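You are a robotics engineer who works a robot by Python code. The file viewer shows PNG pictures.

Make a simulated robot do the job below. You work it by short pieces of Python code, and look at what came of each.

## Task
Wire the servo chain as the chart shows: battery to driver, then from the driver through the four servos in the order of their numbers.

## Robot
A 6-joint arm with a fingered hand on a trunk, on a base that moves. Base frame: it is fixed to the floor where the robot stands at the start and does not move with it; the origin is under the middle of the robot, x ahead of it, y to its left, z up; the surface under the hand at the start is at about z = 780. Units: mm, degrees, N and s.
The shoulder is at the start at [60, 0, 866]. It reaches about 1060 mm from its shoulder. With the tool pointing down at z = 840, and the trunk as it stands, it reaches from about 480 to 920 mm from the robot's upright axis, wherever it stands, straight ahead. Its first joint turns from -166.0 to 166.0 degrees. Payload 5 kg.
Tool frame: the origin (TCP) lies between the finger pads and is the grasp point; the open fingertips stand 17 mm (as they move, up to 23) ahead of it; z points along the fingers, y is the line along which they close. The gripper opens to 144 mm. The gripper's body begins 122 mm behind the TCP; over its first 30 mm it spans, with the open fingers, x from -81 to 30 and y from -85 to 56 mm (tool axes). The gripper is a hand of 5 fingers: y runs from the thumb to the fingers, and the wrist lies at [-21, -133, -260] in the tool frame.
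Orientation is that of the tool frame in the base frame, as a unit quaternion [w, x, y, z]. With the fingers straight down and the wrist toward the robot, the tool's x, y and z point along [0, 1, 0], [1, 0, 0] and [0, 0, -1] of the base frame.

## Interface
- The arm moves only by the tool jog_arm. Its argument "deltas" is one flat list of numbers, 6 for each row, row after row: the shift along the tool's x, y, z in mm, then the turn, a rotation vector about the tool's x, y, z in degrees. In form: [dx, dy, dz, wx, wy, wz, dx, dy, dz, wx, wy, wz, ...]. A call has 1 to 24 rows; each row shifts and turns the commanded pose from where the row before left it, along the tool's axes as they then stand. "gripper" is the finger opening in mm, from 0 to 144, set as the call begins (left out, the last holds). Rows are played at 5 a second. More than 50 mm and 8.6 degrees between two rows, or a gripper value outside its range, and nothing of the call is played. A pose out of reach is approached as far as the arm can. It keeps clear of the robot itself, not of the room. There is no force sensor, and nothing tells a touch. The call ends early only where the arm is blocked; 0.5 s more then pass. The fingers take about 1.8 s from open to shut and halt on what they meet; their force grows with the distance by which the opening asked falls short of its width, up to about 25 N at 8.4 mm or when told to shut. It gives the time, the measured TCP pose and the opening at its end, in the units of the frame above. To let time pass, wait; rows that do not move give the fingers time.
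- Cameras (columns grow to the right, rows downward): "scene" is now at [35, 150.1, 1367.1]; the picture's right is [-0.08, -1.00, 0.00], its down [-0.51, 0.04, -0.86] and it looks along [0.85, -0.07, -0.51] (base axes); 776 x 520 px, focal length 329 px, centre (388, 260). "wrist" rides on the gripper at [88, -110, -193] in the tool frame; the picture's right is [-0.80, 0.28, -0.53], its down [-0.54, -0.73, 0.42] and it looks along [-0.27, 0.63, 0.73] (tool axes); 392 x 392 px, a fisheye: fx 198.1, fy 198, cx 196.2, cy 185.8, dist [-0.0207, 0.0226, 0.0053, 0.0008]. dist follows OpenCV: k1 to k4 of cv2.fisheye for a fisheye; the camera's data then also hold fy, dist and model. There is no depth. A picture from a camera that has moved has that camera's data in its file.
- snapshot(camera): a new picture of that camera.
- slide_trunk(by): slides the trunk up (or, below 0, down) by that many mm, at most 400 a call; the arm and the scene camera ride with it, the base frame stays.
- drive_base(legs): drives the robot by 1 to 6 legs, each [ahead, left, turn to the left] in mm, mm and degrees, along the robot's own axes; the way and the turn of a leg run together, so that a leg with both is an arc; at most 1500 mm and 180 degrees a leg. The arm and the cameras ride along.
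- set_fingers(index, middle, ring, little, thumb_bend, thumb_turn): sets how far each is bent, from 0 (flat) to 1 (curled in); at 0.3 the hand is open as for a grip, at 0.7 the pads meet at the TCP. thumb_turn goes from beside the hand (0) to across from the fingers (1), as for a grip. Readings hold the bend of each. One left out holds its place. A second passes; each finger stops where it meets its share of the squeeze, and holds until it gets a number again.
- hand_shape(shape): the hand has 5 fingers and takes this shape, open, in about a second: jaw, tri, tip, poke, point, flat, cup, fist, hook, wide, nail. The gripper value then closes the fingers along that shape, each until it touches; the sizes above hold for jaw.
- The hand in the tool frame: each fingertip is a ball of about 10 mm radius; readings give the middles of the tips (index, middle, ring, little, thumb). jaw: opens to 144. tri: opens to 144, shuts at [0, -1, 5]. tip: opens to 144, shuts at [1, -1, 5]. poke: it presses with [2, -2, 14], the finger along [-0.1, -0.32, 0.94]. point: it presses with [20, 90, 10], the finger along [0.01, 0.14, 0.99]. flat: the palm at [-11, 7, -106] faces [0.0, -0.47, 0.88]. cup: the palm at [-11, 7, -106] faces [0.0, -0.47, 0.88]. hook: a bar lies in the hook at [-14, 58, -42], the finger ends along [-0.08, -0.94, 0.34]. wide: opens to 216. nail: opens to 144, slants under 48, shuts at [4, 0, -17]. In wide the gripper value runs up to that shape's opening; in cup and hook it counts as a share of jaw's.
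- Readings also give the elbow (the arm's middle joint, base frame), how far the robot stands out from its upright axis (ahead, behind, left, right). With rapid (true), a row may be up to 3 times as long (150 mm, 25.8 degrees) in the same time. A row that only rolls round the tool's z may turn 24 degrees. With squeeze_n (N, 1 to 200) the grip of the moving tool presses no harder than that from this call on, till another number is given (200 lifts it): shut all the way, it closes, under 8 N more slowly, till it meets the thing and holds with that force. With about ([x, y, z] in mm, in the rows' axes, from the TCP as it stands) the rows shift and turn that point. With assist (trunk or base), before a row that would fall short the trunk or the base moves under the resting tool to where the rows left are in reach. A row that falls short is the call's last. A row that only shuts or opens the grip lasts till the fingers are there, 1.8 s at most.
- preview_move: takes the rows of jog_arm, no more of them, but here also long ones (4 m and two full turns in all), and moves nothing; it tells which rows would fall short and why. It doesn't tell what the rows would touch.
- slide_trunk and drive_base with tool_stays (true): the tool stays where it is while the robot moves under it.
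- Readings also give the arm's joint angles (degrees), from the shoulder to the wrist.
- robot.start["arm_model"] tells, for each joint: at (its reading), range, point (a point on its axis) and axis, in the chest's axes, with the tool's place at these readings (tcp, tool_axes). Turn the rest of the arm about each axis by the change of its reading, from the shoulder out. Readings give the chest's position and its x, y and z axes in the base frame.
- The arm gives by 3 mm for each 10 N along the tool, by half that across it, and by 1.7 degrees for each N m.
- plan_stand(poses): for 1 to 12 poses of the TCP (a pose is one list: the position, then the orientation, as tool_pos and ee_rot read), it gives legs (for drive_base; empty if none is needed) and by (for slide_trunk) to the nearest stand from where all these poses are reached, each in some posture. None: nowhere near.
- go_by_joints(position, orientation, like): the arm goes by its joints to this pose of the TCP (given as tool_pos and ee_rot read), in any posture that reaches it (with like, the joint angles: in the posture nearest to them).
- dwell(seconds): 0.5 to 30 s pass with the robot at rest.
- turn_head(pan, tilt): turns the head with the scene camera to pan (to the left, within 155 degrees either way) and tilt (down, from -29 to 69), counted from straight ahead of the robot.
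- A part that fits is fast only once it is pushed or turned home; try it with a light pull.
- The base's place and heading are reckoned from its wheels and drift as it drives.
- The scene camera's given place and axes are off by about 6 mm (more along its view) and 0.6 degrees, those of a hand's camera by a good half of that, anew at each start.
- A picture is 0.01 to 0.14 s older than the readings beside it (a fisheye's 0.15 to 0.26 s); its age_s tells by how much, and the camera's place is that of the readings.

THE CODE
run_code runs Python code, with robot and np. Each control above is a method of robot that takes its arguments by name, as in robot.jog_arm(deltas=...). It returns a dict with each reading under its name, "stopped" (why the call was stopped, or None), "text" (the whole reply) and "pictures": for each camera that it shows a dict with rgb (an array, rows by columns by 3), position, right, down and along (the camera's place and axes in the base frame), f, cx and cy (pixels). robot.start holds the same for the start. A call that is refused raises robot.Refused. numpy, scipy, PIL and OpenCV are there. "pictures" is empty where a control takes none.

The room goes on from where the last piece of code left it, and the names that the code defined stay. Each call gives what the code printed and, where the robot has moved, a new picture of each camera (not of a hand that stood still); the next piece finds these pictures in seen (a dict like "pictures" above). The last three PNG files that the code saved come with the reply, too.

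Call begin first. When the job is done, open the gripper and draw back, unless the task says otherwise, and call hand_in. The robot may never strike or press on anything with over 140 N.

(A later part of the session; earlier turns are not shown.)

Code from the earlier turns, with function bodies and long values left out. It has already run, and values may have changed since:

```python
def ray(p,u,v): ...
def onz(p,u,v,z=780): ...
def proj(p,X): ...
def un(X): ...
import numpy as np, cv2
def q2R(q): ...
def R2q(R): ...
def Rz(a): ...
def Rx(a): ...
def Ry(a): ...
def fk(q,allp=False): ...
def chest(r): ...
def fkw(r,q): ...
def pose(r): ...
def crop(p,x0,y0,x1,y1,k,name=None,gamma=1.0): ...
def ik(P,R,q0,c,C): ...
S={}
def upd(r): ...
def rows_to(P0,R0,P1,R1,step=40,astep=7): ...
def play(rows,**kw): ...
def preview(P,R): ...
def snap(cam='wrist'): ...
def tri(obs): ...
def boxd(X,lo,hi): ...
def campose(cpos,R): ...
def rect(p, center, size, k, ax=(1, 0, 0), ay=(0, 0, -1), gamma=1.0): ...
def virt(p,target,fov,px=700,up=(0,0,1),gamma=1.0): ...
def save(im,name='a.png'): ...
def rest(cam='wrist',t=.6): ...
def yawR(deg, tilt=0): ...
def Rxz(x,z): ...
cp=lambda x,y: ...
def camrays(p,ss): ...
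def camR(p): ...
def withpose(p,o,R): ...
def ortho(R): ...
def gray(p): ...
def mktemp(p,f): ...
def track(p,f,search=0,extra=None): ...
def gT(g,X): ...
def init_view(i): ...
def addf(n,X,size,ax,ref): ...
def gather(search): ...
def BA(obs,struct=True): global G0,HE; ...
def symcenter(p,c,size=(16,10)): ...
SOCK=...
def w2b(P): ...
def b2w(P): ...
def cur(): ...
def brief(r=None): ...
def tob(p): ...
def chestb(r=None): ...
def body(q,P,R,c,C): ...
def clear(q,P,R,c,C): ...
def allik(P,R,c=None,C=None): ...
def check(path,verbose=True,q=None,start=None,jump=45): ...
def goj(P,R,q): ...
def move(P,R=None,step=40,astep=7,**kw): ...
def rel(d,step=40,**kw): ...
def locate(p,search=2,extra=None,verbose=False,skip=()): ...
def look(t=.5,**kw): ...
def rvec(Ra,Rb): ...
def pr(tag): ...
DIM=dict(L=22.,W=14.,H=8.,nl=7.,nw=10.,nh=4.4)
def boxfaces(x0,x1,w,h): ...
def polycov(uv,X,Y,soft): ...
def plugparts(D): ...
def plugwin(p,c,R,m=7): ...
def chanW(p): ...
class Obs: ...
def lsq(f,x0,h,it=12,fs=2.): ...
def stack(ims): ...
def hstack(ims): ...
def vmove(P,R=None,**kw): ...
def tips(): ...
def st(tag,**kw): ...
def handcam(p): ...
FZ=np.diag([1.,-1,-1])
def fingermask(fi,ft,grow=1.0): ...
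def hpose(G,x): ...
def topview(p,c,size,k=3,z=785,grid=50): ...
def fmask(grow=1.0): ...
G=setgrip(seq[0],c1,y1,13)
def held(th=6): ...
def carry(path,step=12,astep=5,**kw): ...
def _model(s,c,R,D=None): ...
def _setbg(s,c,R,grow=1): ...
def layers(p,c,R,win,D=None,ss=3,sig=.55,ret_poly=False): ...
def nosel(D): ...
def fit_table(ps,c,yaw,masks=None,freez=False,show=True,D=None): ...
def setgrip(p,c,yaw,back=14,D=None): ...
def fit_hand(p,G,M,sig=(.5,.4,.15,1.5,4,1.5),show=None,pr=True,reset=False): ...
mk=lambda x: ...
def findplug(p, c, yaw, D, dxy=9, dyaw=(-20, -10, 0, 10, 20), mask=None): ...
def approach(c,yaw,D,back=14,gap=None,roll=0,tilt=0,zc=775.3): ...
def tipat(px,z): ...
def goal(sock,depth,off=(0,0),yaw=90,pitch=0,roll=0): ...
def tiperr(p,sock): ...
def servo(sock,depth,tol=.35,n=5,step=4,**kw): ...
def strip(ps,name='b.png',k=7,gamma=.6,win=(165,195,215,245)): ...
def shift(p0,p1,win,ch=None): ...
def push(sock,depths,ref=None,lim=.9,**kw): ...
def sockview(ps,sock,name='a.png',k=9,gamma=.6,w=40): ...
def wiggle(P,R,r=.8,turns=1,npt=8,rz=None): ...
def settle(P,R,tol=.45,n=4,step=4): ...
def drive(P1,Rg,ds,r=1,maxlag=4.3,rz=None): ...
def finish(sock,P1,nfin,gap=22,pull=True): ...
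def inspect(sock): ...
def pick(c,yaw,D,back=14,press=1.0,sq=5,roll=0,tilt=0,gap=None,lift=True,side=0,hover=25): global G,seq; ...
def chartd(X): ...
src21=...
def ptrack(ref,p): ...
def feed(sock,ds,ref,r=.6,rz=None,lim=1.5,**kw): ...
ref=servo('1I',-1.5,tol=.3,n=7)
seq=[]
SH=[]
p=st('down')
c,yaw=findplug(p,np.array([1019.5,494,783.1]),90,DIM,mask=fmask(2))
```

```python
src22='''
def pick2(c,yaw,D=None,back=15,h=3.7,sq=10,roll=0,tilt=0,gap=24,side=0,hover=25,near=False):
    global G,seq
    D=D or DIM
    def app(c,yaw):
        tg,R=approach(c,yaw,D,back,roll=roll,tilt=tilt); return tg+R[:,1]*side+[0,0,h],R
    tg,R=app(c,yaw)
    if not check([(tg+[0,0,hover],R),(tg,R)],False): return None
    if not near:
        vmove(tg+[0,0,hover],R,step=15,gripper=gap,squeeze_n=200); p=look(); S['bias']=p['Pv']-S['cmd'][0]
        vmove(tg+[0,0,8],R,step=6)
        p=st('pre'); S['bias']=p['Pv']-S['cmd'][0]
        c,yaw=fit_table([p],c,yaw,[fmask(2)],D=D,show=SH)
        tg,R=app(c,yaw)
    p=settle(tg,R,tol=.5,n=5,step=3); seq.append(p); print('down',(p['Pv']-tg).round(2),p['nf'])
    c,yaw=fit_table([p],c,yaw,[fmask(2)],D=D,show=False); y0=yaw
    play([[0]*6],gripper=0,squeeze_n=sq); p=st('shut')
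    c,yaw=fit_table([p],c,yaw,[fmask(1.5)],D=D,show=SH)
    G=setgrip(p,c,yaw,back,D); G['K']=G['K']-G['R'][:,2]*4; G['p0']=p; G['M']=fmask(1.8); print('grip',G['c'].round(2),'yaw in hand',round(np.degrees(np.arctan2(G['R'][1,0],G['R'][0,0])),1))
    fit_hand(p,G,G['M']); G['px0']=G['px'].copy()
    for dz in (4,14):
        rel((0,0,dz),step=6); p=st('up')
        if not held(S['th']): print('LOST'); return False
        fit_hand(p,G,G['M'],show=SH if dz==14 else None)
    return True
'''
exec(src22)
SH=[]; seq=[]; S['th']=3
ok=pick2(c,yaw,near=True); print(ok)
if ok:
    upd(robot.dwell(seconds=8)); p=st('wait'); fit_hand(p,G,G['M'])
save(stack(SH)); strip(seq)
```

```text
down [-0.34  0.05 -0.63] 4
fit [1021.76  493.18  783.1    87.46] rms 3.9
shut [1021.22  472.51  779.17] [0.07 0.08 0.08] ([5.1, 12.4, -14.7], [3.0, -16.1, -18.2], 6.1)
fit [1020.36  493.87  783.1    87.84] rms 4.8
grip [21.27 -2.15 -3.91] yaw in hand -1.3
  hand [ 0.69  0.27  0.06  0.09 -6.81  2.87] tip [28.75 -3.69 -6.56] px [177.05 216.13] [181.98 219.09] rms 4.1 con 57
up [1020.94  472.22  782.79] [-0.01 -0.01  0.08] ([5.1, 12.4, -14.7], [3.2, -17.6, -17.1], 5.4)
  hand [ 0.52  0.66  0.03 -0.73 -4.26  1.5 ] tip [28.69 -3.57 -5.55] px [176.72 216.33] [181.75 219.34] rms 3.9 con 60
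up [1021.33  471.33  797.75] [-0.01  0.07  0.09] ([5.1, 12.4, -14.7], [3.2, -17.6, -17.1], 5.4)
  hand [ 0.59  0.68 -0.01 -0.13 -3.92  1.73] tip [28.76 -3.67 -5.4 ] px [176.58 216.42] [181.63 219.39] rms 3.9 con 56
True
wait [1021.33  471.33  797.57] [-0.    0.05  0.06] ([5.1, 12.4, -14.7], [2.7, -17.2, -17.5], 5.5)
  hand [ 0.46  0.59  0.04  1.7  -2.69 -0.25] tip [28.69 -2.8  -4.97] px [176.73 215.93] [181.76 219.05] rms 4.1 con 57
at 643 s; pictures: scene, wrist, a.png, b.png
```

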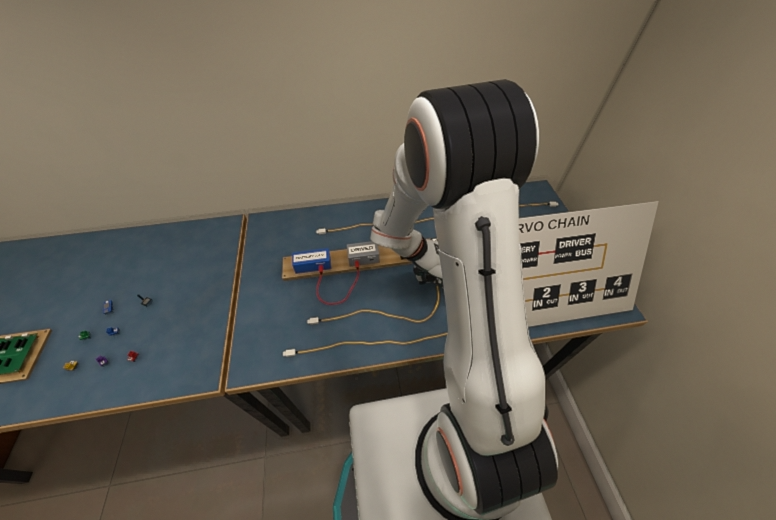

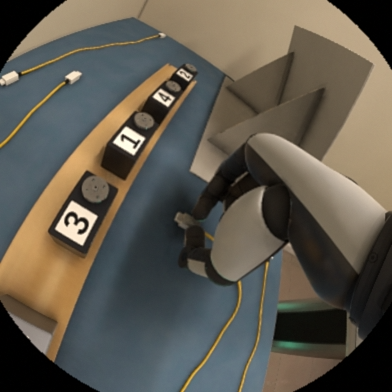

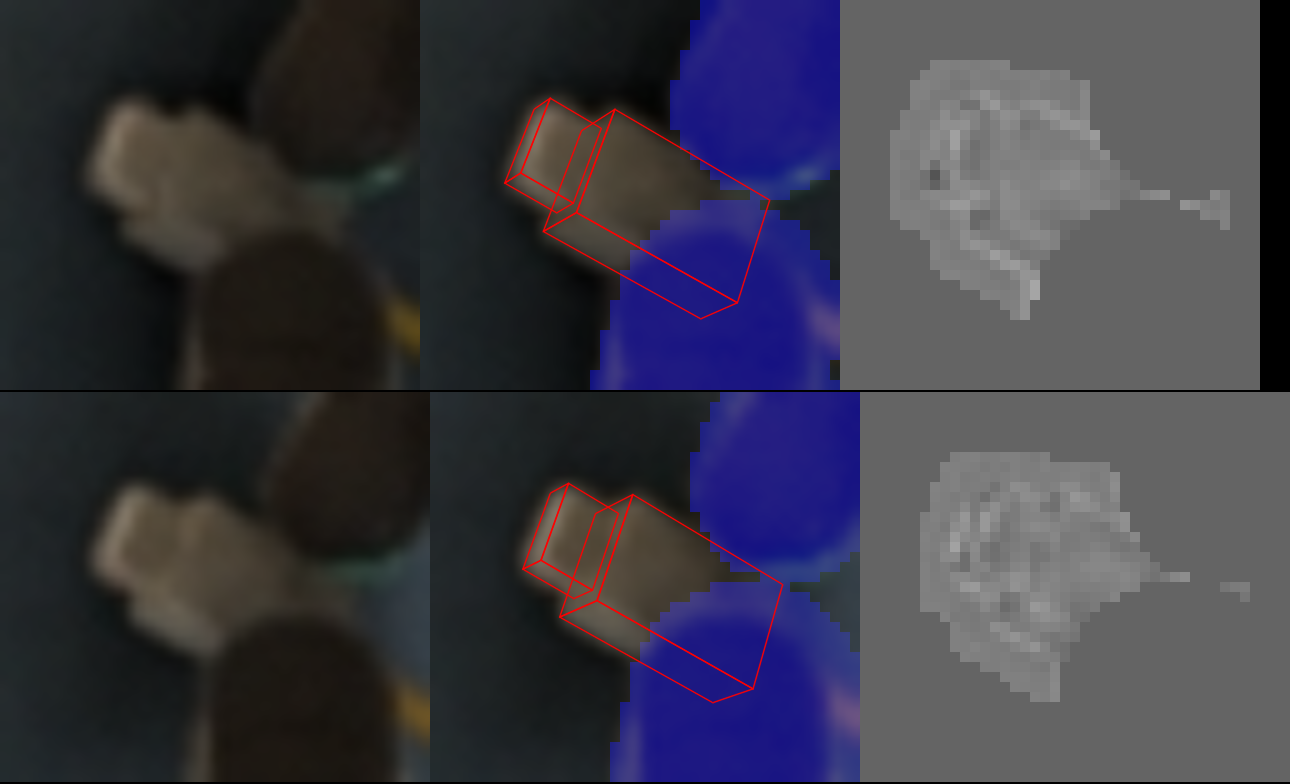

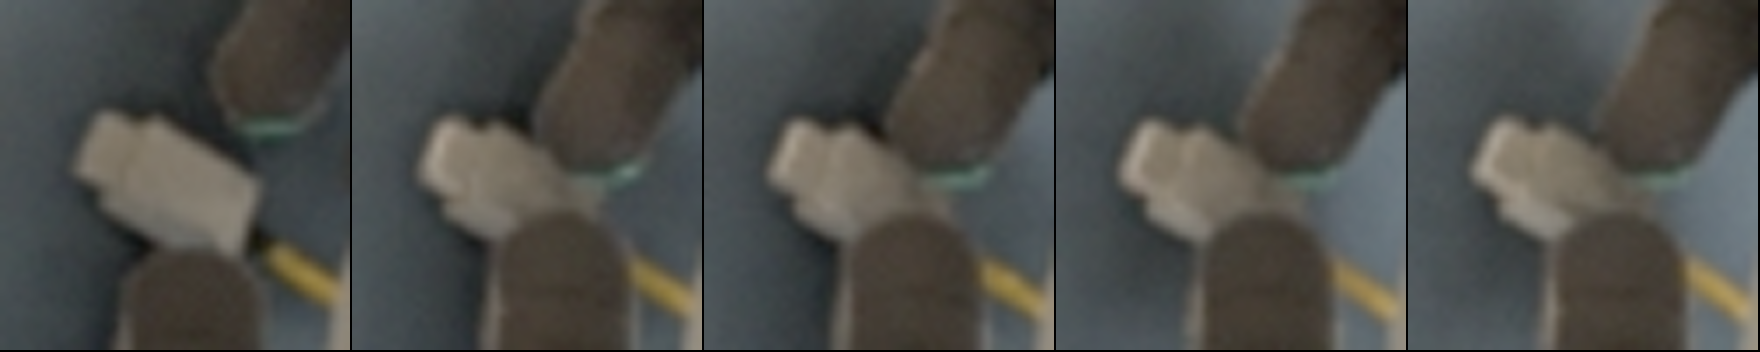

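```python
SH=[]; seq=[]
G['T']=tipat(G['px'],-3.7); G['R']=Rz(-1)@FZ
P,R=goal('1I',-14)
carry([(P,R)],step=8)
p=st('c'); S['bias']=p['Pv']-S['cmd'][0]; fit_hand(p,G,G['M'],show=SH)
G['T']=tipat(G['px'],-3.7); print(G['T'])
ref=servo('1I',-4,tol=.4,n=6,step=2)
feed('1I',[-2,-1,0,1,2,3],ref,r=0,lim=1.0)
strip(seq,'c.png')
```

```text
c [1048.65  524.86  811.48] [0.07 0.1  0.22] ([5.1, 12.4, -14.7], [2.7, -17.2, -17.5], 5.5)
  hand [ 0.26  0.38 -0.01  4.52  0.29 -1.38] tip [28.53 -2.13 -3.77] px [176.56 215.85] [181.67 218.98] rms 3.2 con 29
[28.50848803 -2.09745136 -3.7       ]
depth -4 tip [ 0.3  -4.7  -0.27] rot [0.12 0.07 0.22] tries 4 nf 3 ([4.7, 12.3, -14.9], [3.1, -17.2, -17.1], 5.0)
 d -2 tip [ 0.11 -2.66 -0.86] tail px [-0.21 -0.22] index [ 0.47 -0.64] gap 5.0
 d -1 tip [ 0.49 -0.73  0.24] tail px [-0.25 -0.19] index [ 0.29 -0.3 ] gap 5.0
 d 0 tip [-0.19  0.05  0.47] tail px [-0.07 -0.17] index [ 0.28 -0.31] gap 5.1
 d 1 tip [-0.42  0.69 -0.11] tail px [-0.2  -0.23] index [ 0.24 -0.27] gap 5.1
 d 2 tip [0.4  1.77 0.06] tail px [ 0.07 -0.33] index [ 0.23 -0.31] gap 5.1
 d 3 tip [0.49 2.34 0.18] tail px [ 0.2  -0.39] index [ 0.18 -0.29] gap 5.1
at 657 s; pictures: scene, wrist, c.png
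```

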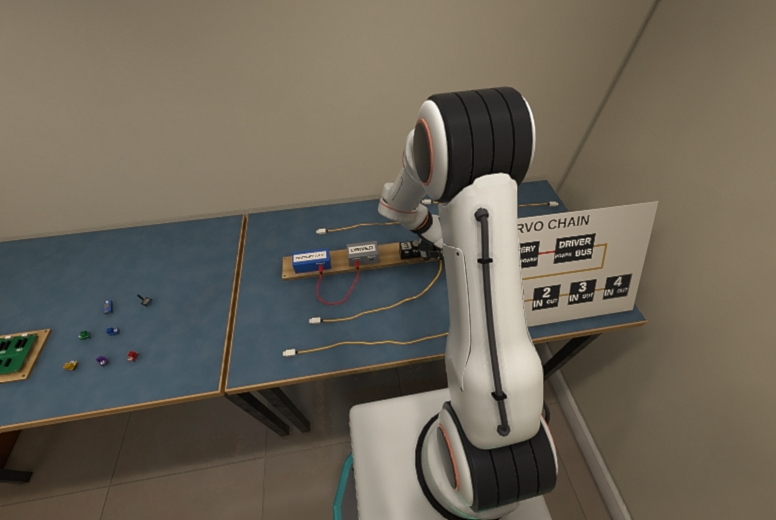

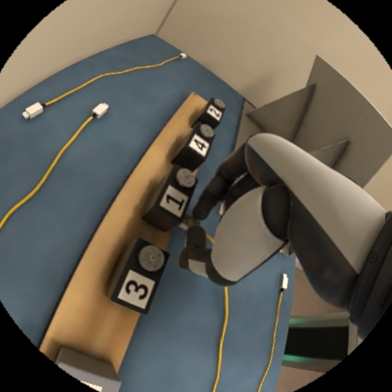

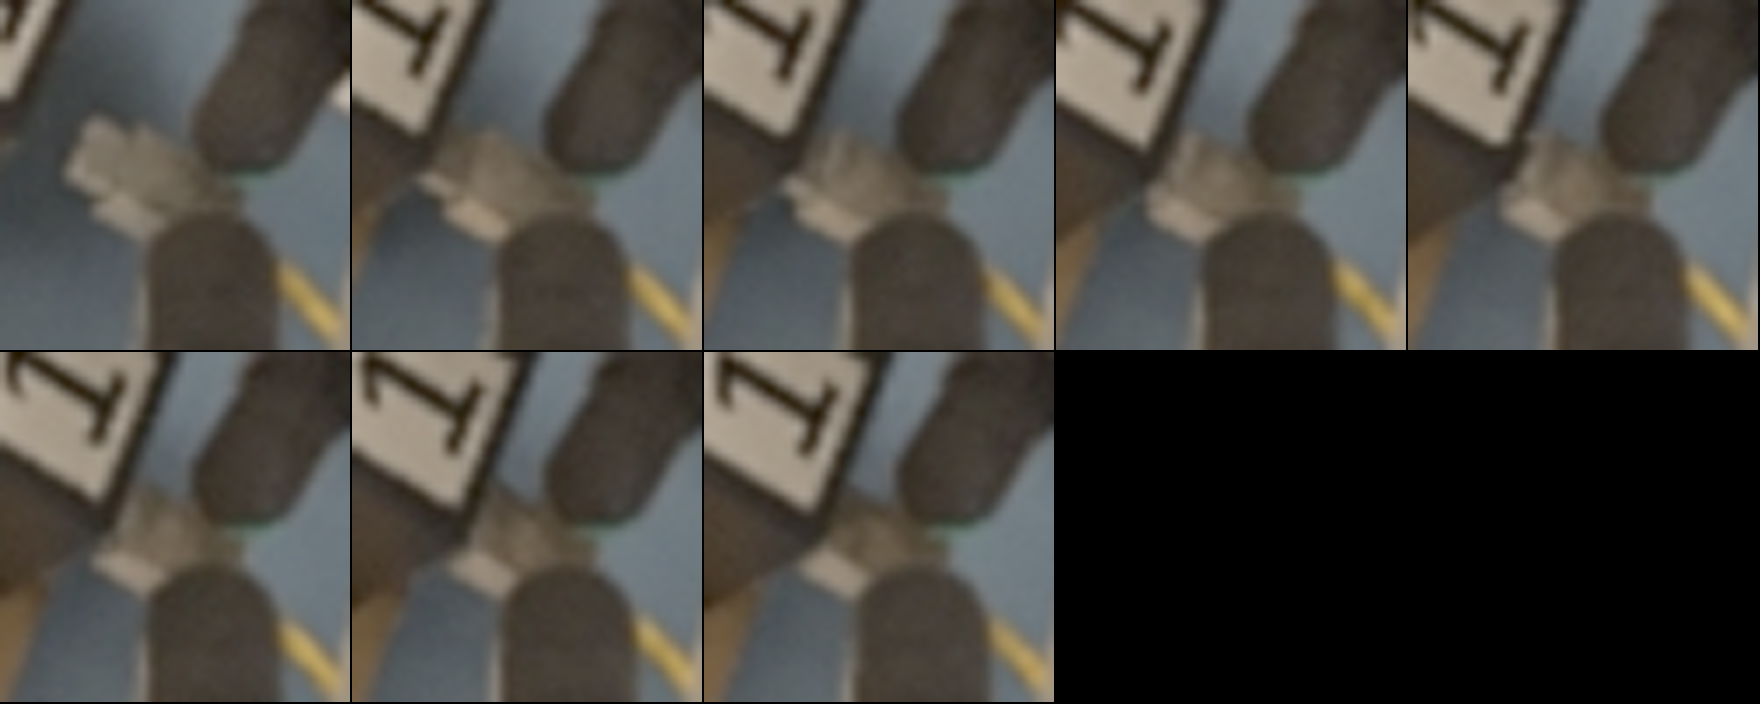

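```python
seq=seq[-1:]
feed('1I',[4,5,6,7,8],ref,r=.6,lim=1.6)
strip(seq,'c.png'); sockview(seq,'1I')
```

```text
d 4 tip [ 0.32  2.44 -0.34] tail px [-0.1  -0.14] index [ 0.18 -0.27] gap 5.0
 d 5 tip [-0.18  4.15  0.68] tail px [-0.08 -0.29] index [ 0.24 -0.45] gap 4.5
 d 6 tip [ 0.43  4.97 -0.38] tail px [-1.83 -0.49] index [-0.04 -0.45] gap 4.6
blocked
at 667 s; pictures: scene, wrist, c.png, a.png
```

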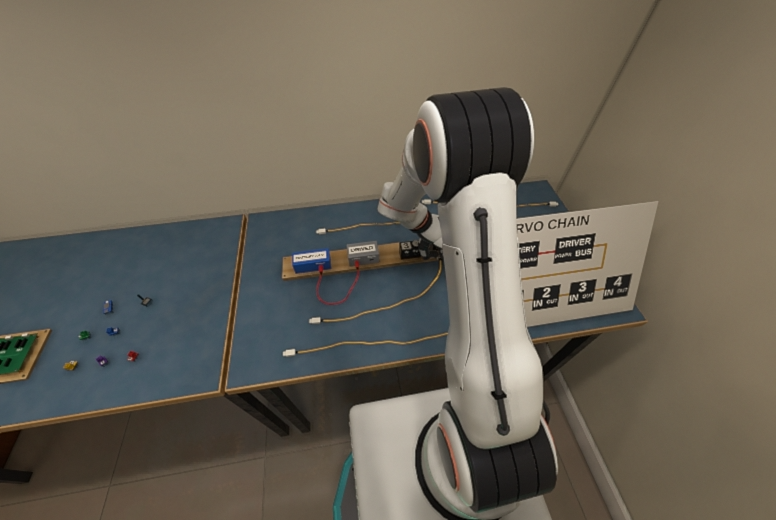

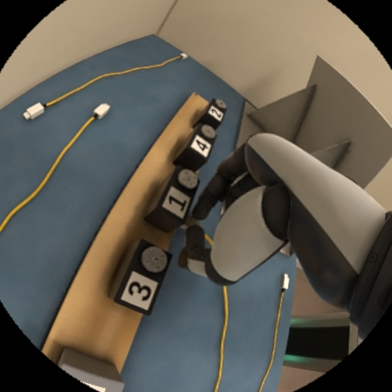

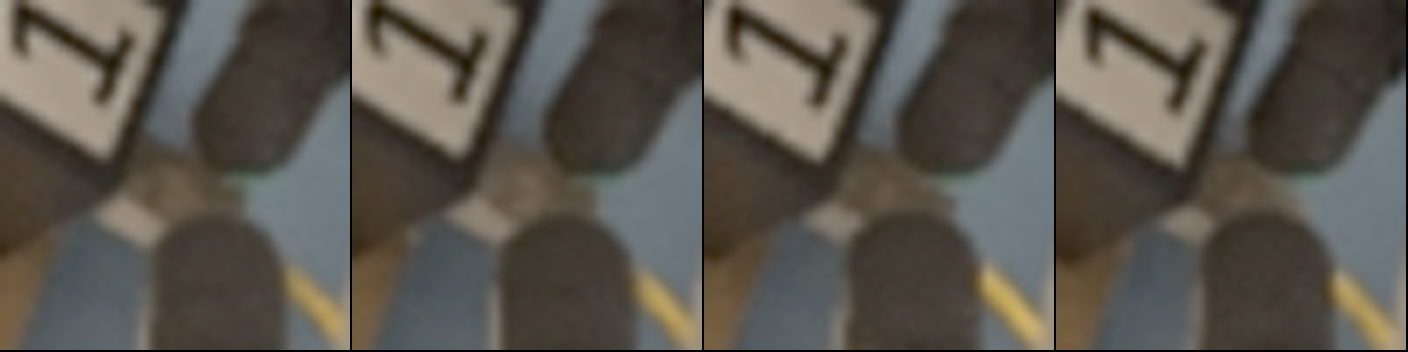

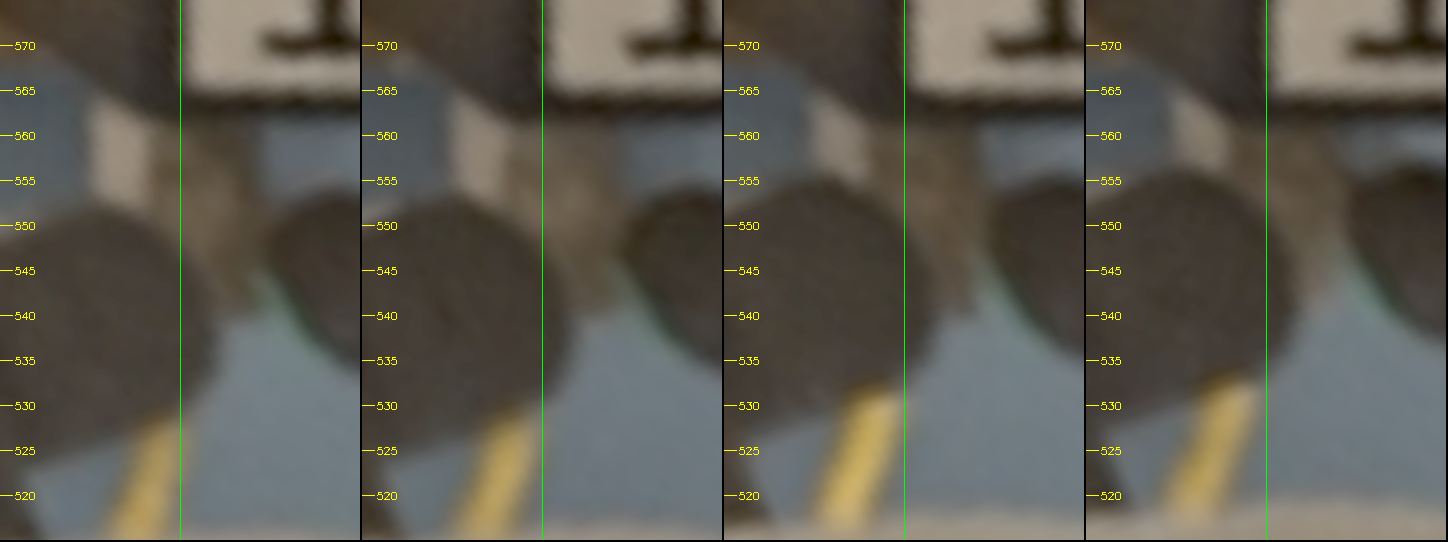

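```python
seq=[]
vmove(*goal('1I',4.3),step=1)
play([[0]*6],gripper=18); st('open')
upd(robot.dwell(seconds=2)); st('wait')
sockview(seq,'1I',k=14)
```

```text
open [1047.6   545.21  812.28] [0.11 0.12 0.21] ([3.8, 20.4, -16.2], [2.9, -21.1, -16.8], 17.9)
wait [1047.62  545.24  812.23] [0.11 0.1  0.22] ([3.8, 20.4, -16.2], [2.9, -21.1, -16.8], 17.9)
at 672 s; pictures: scene, wrist, a.png
```

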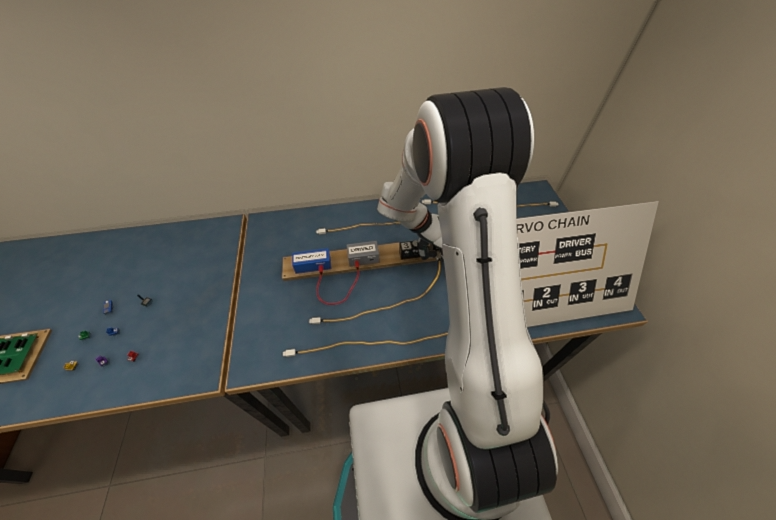

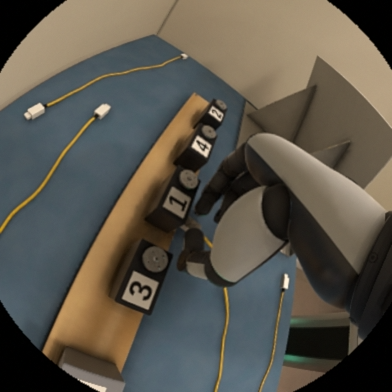

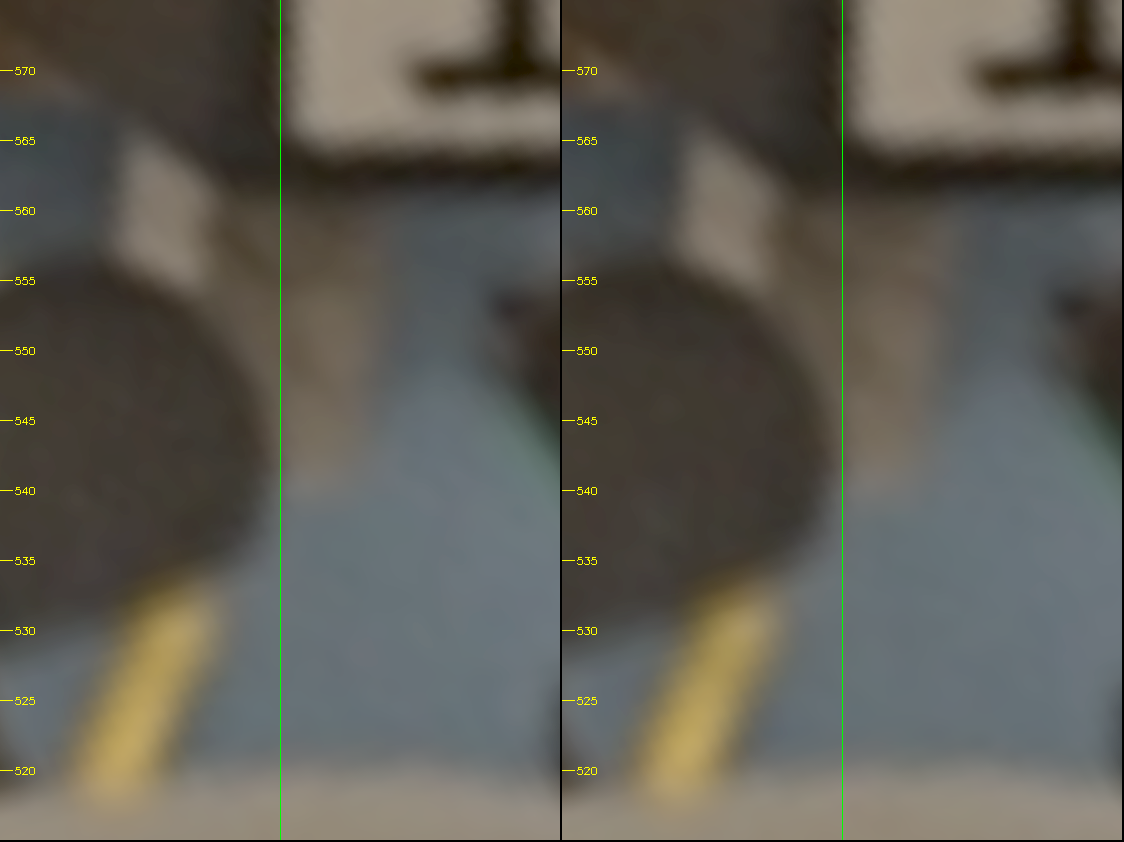

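```python
src23='''
def fit_sock(ps,sock,x0=(3,0,-8,0),D=None,masks=None,show=True):
    # depth, yaw, pitch (tail down < 0), roll ; the axis passes the mouth's middle
    D=D or DIM; masks=masks or [None]*len(ps)
    def ps_(x):
        R=Rz(90+x[1])@Ry(x[2])@Rx(x[3]); return SOCK[sock]+[x[4],0,x[5]]+R[:,0]*(x[0]-D['nl']),R
    ms=[]
    for p,m in zip(ps,masks):
        mm=np.zeros((392,392),np.uint8); s_=SOCK[sock]
        if p['position'][1]>566: poly=[[s_[0]-20,568,838],[s_[0]+20,568,838],[s_[0]+20,600,838],[s_[0]-20,600,838]]
        else: poly=[[s_[0]-20,568,821],[s_[0]+20,568,821],[s_[0]+20,568,838],[s_[0]+20,600,838],[s_[0]-20,600,838],[s_[0]-20,568,838]]
        cv2.fillPoly(mm,[proj(p,poly).astype(np.int32)],1); ms.append((mm>0)|(m if m is not None else False))
    x=np.r_[x0,0,0].astype(float)
    for it in range(3):
        O=[Obs(p,*ps_(x),m,D) for p,m in zip(ps,ms)]
        x,r_,cov=lsq(lambda x:np.r_[np.concatenate([o.res(*ps_(x))/(3+.06*o.con) for o in O]),x[3]/2,x[4:]/.3],x,[.15,.7,.7,.7,.1,.1])
    if show: save(stack([o.show(*ps_(x),9) for o in O]),'f.png')
    print(sock,'depth %.2f yaw %.1f pitch %.1f roll %.1f off %.2f %.2f'%tuple(x))
    return ps_(x)+(x,)
'''
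exec(src23)
seq=[]
rel((0,0,55),step=8)
path=[((1075,560,875),yawR(125)),((1110,600,875),yawR(135)),((1090,600,875),yawR(175))]
if check(path):
    for P,R in path: move(P,R,step=20); st('v')
    cS,RS,xS=fit_sock(seq,'1I',masks=[fmask(2)]*3)
```

```text
[1075.  560.  875.] q [  6.  20. 122. -77.  35. 100.] err 0.0 jump 8
  [1110.  600.  875.] q [ 12.  24. 116. -75.  24.  89.] err 0.0 jump 11
  [1090.  600.  875.] q [  21.   23.  117. -110.  -11.  103.] err 0.0 jump 78
  {'table': (117, 'knuckles'), 'board': (55, 'knuckles'), 'wall': (183, 'knuckles'), 'rwall': (355, 'knuckles'), 'chart': (11, 'wrist')} False
at 674 s; pictures: scene, wrist
```

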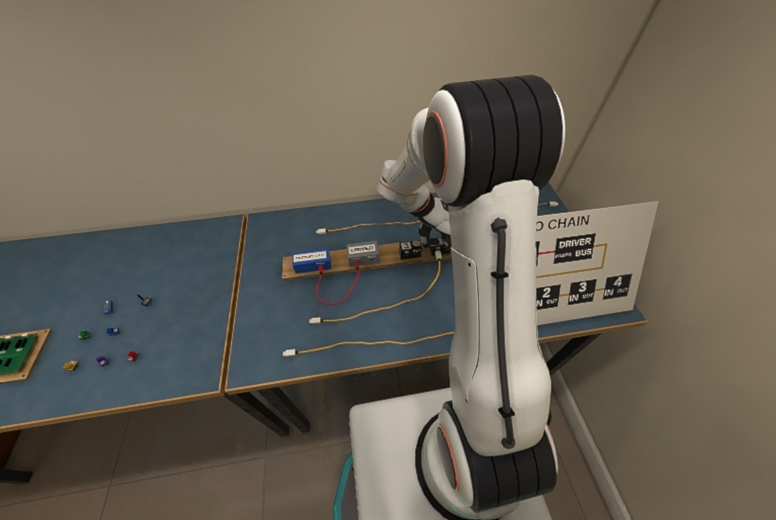

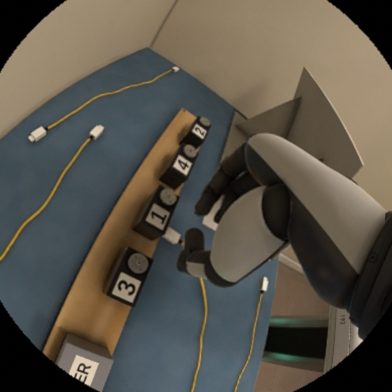

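```python
seq=[]
path=[((1030,570,875),yawR(110)),((1110,600,875),yawR(135)),((1200,575,875),yawR(100))]
if check(path):
    for P,R in path: move(P,R,step=20); st('v')
    cS,RS,xS=fit_sock(seq,'1I',masks=[fmask(2)]*3)
```

```text
[1030.  570.  875.] q [ -3.  24. 115. -70.  51. 103.] err 0.0 jump 7
  [1110.  600.  875.] q [ 12.  24. 116. -75.  24.  89.] err 0.0 jump 9
  [1200.  575.  875.] q [ 15.  30. 106. -68.  48.  95.] err 0.0 jump 6
  {'table': (119, 'knuckles'), 'board': (55, 'knuckles'), 'wall': (188, 'cam'), 'rwall': (273, 'knuckles'), 'chart': (26, 'palm')} True
v [1029.46  570.32  875.61] [-0.22 -0.17 -0.01] ([3.8, 20.4, -16.2], [2.9, -21.1, -16.8], 17.9)
v [1110.33  601.36  877.52] [ 0.03 -0.14  0.03] ([3.8, 20.4, -16.2], [2.9, -21.1, -16.8], 17.9)
v [1200.74  574.95  877.16] [-0.04  0.11  0.06] ([3.8, 20.4, -16.2], [2.9, -21.1, -16.8], 17.9)
1I depth 1.88 yaw -3.0 pitch -8.3 roll 0.0 off -0.66 0.67
at 680 s; pictures: scene, wrist, f.png
```

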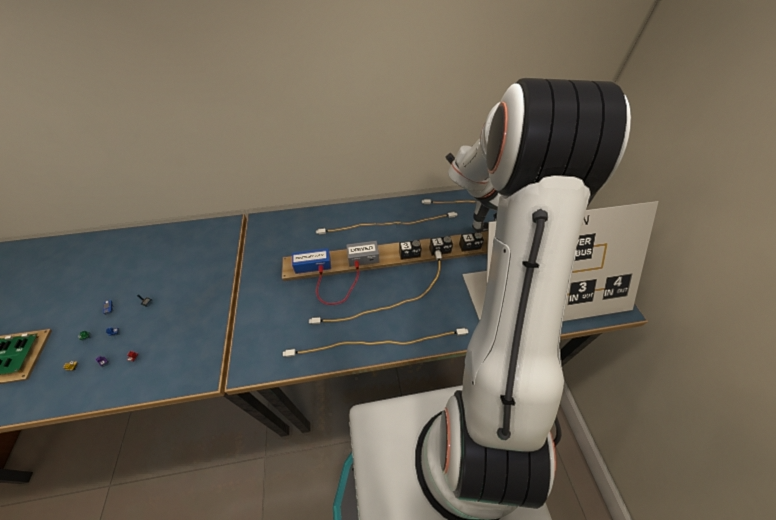

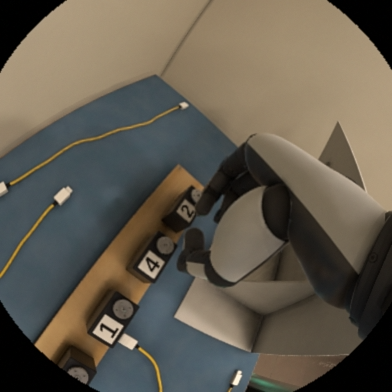

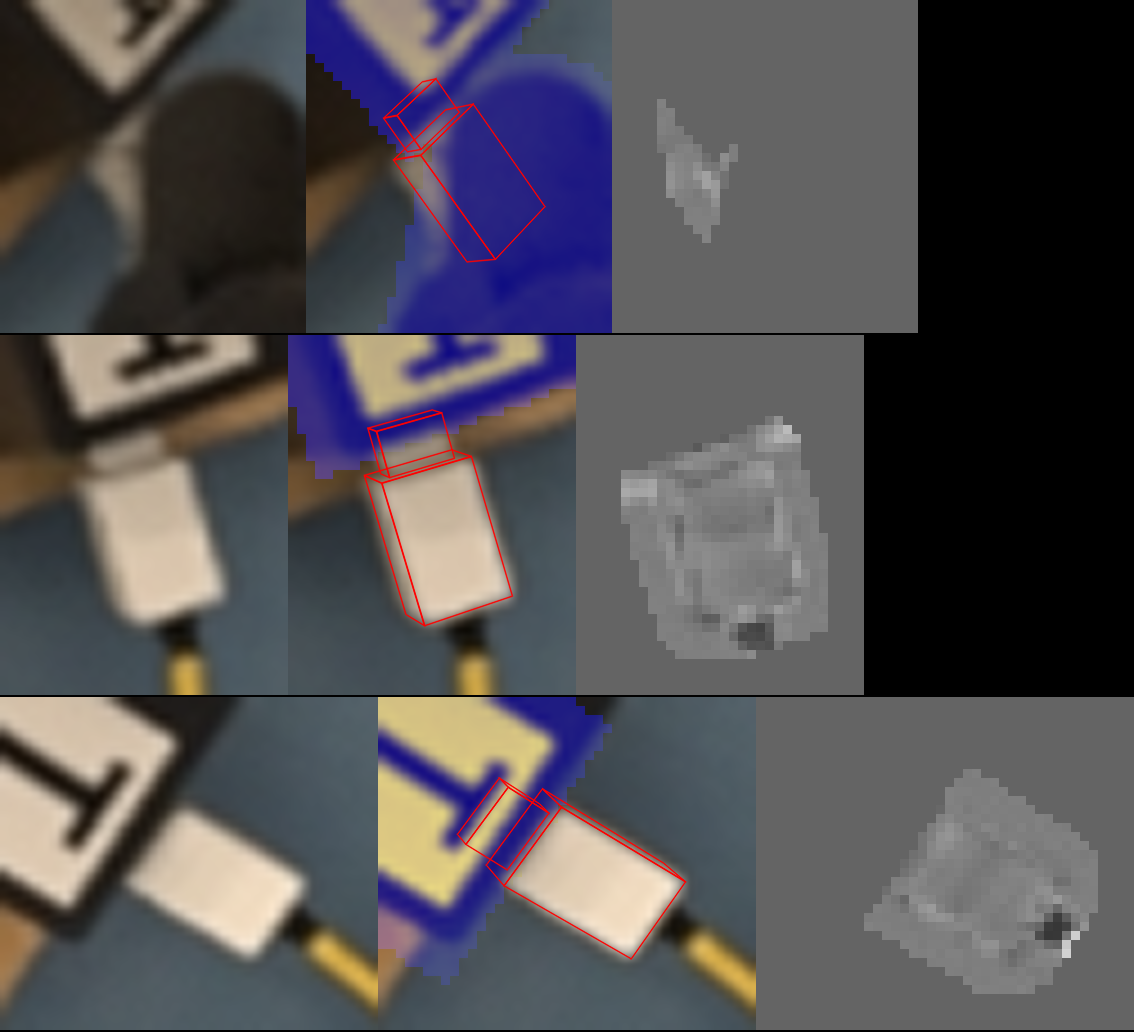

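```python
seq=[]
G=dict(G); G['R']=FZ.copy(); G['T']=np.array([27.8,-1.6,-4.3])
P,R=goal('1I',1.9,off=(-.6,.6),yaw=87,pitch=-8)
path=[((1100,560,875),yawR(90)),(P+[0,0,50],R),(P,R)]
if check(path):
    move(*path[0],step=20); move(*path[1],step=20); p=look(); S['bias']=p['Pv']-S['cmd'][0]
    vmove(P+[0,0,12],R,step=8,gripper=22); p=look(); S['bias']=p['Pv']-S['cmd'][0]
    p=settle(P,R,tol=.5,step=3); seq.append(p); print((p['Pv']-P).round(2))
    play([[0]*6],gripper=0,squeeze_n=25); ref=st('shut')
    vmove(*goal('1I',2.3),step=.7,astep=2); ref=st('level'); print(tiperr(ref,'1I'))
    feed('1I',[3.5,4.5,5.5],ref,r=.6,rz=.3,lim=1.6)
strip(seq,'c.png'); sockview(seq,'1I')
```

```text
[1100.  560.  875.] q [  4.  29. 108. -66.  62. 104.] err 0.0 jump 7
  [1046.  543.  859.] q [ -3.  26. 117. -69.  57. 125.] err 0.0 jump 21
  [1046.  543.  809.] q [ -3.  32. 117. -73.  53. 133.] err 0.0 jump 8
  {'table': (51, 'knuckles'), 'board': (12, 'knuckles'), 'wall': (183, 'cam'), 'rwall': (324, 'knuckles'), 'chart': (32, 'palm')} True
[ 0.47 -0.38  0.34]
shut [1046.21  542.4   809.04] [-0.02  0.09 -0.07] ([4.3, 12.9, -14.8], [3.4, -16.2, -16.6], 5.6)
level [1047.94  541.88  811.99] [0.15 0.07 0.02] ([5.4, 13.1, -14.1], [2.9, -15.5, -16.8], 4.6)
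[0.3042506  1.66812873 0.46835209]
 d 3.5 tip [0.61 1.98 0.1 ] tail px [ 0.13 -0.11] index [ 0.06 -0.14] gap 4.6
 d 4.5 tip [0.37 2.84 0.38] tail px [ 0.2 -0.1] index [ 0.16 -0.27] gap 4.6
 d 5.5 tip [ 0.74  3.21 -0.08] tail px [ 0.16 -0.1 ] index [ 0.16 -0.26] gap 4.6
at 703 s; pictures: scene, wrist, c.png, a.png
```

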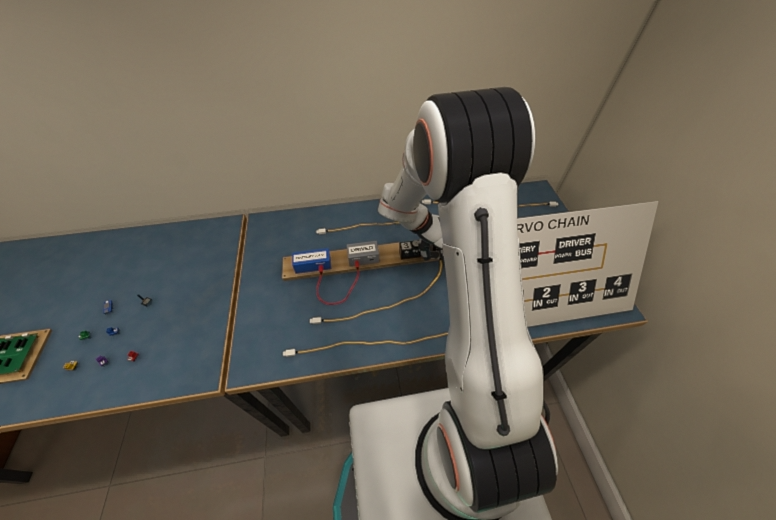

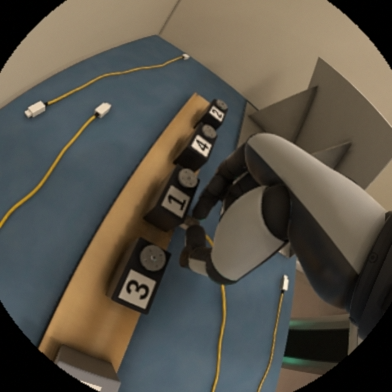

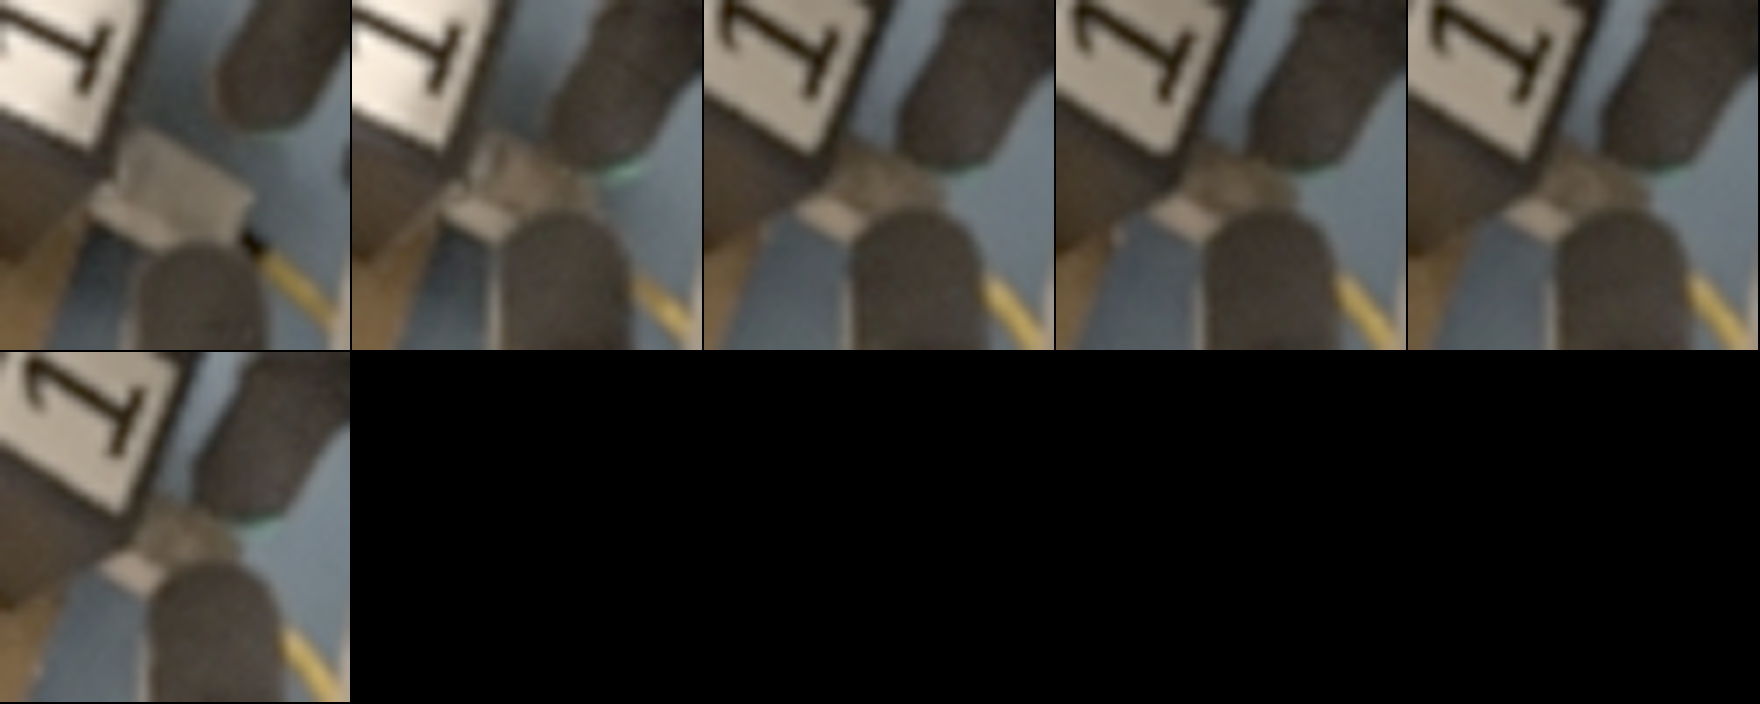

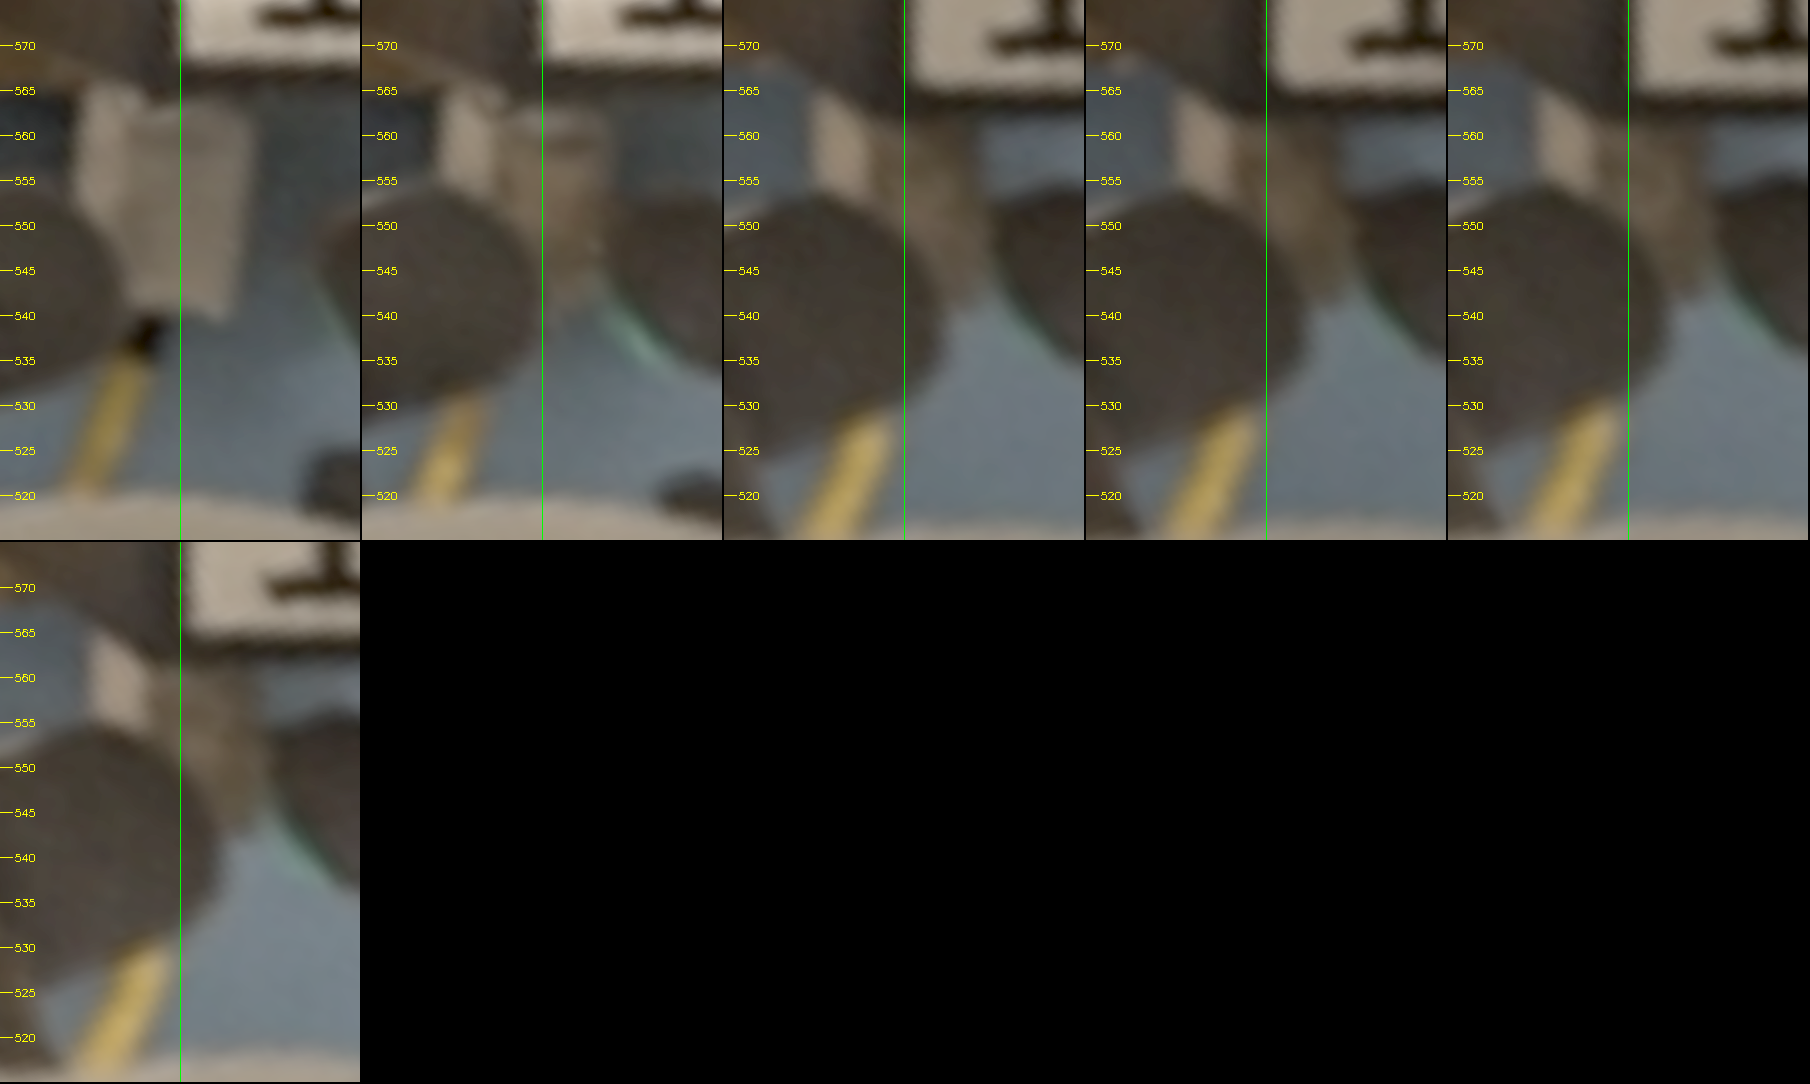

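```python
src21=src21.replace("lim=1.5,**kw","lim=1.5,lag=2.5,**kw").replace("d-e[1]>2.5","d-e[1]>lag"); exec(src21)
seq=[]
feed('1I',[6.3,7.1,7.9,8.7,9.5,10.3,11],ref,r=.8,rz=.5,lim=1.3,lag=4.0)
strip(seq,'c.png'); sockview(seq,'1I')
```

```text
d 6.3 tip [-0.17  3.61 -0.5 ] tail px [-0.14 -0.41] index [ 0.19 -0.33] gap 4.0
 d 7.1 tip [-0.27  4.81  0.34] tail px [ 0.16 -0.24] index [ 0.27 -0.39] gap 3.9
 d 7.9 tip [-0.29  6.15  0.27] tail px [ 0.11 -0.6 ] index [ 0.29 -0.24] gap 4.2
 d 8.7 tip [-0.15  6.57  0.48] tail px [-0.04 -0.43] index [ 0.21 -0.03] gap 4.2
 d 9.5 tip [0.16 7.42 0.64] tail px [ 0.25 -0.36] index [0.14 0.11] gap 4.2
 d 10.3 tip [-0.21  7.43  0.23] tail px [-0.42 -0.38] index [0.17 0.14] gap 4.2
 d 11 tip [-0.01  7.83  0.48] tail px [ 0.27 -0.29] index [0.2  0.07] gap 4.2
at 724 s; pictures: scene, wrist, c.png, a.png
```

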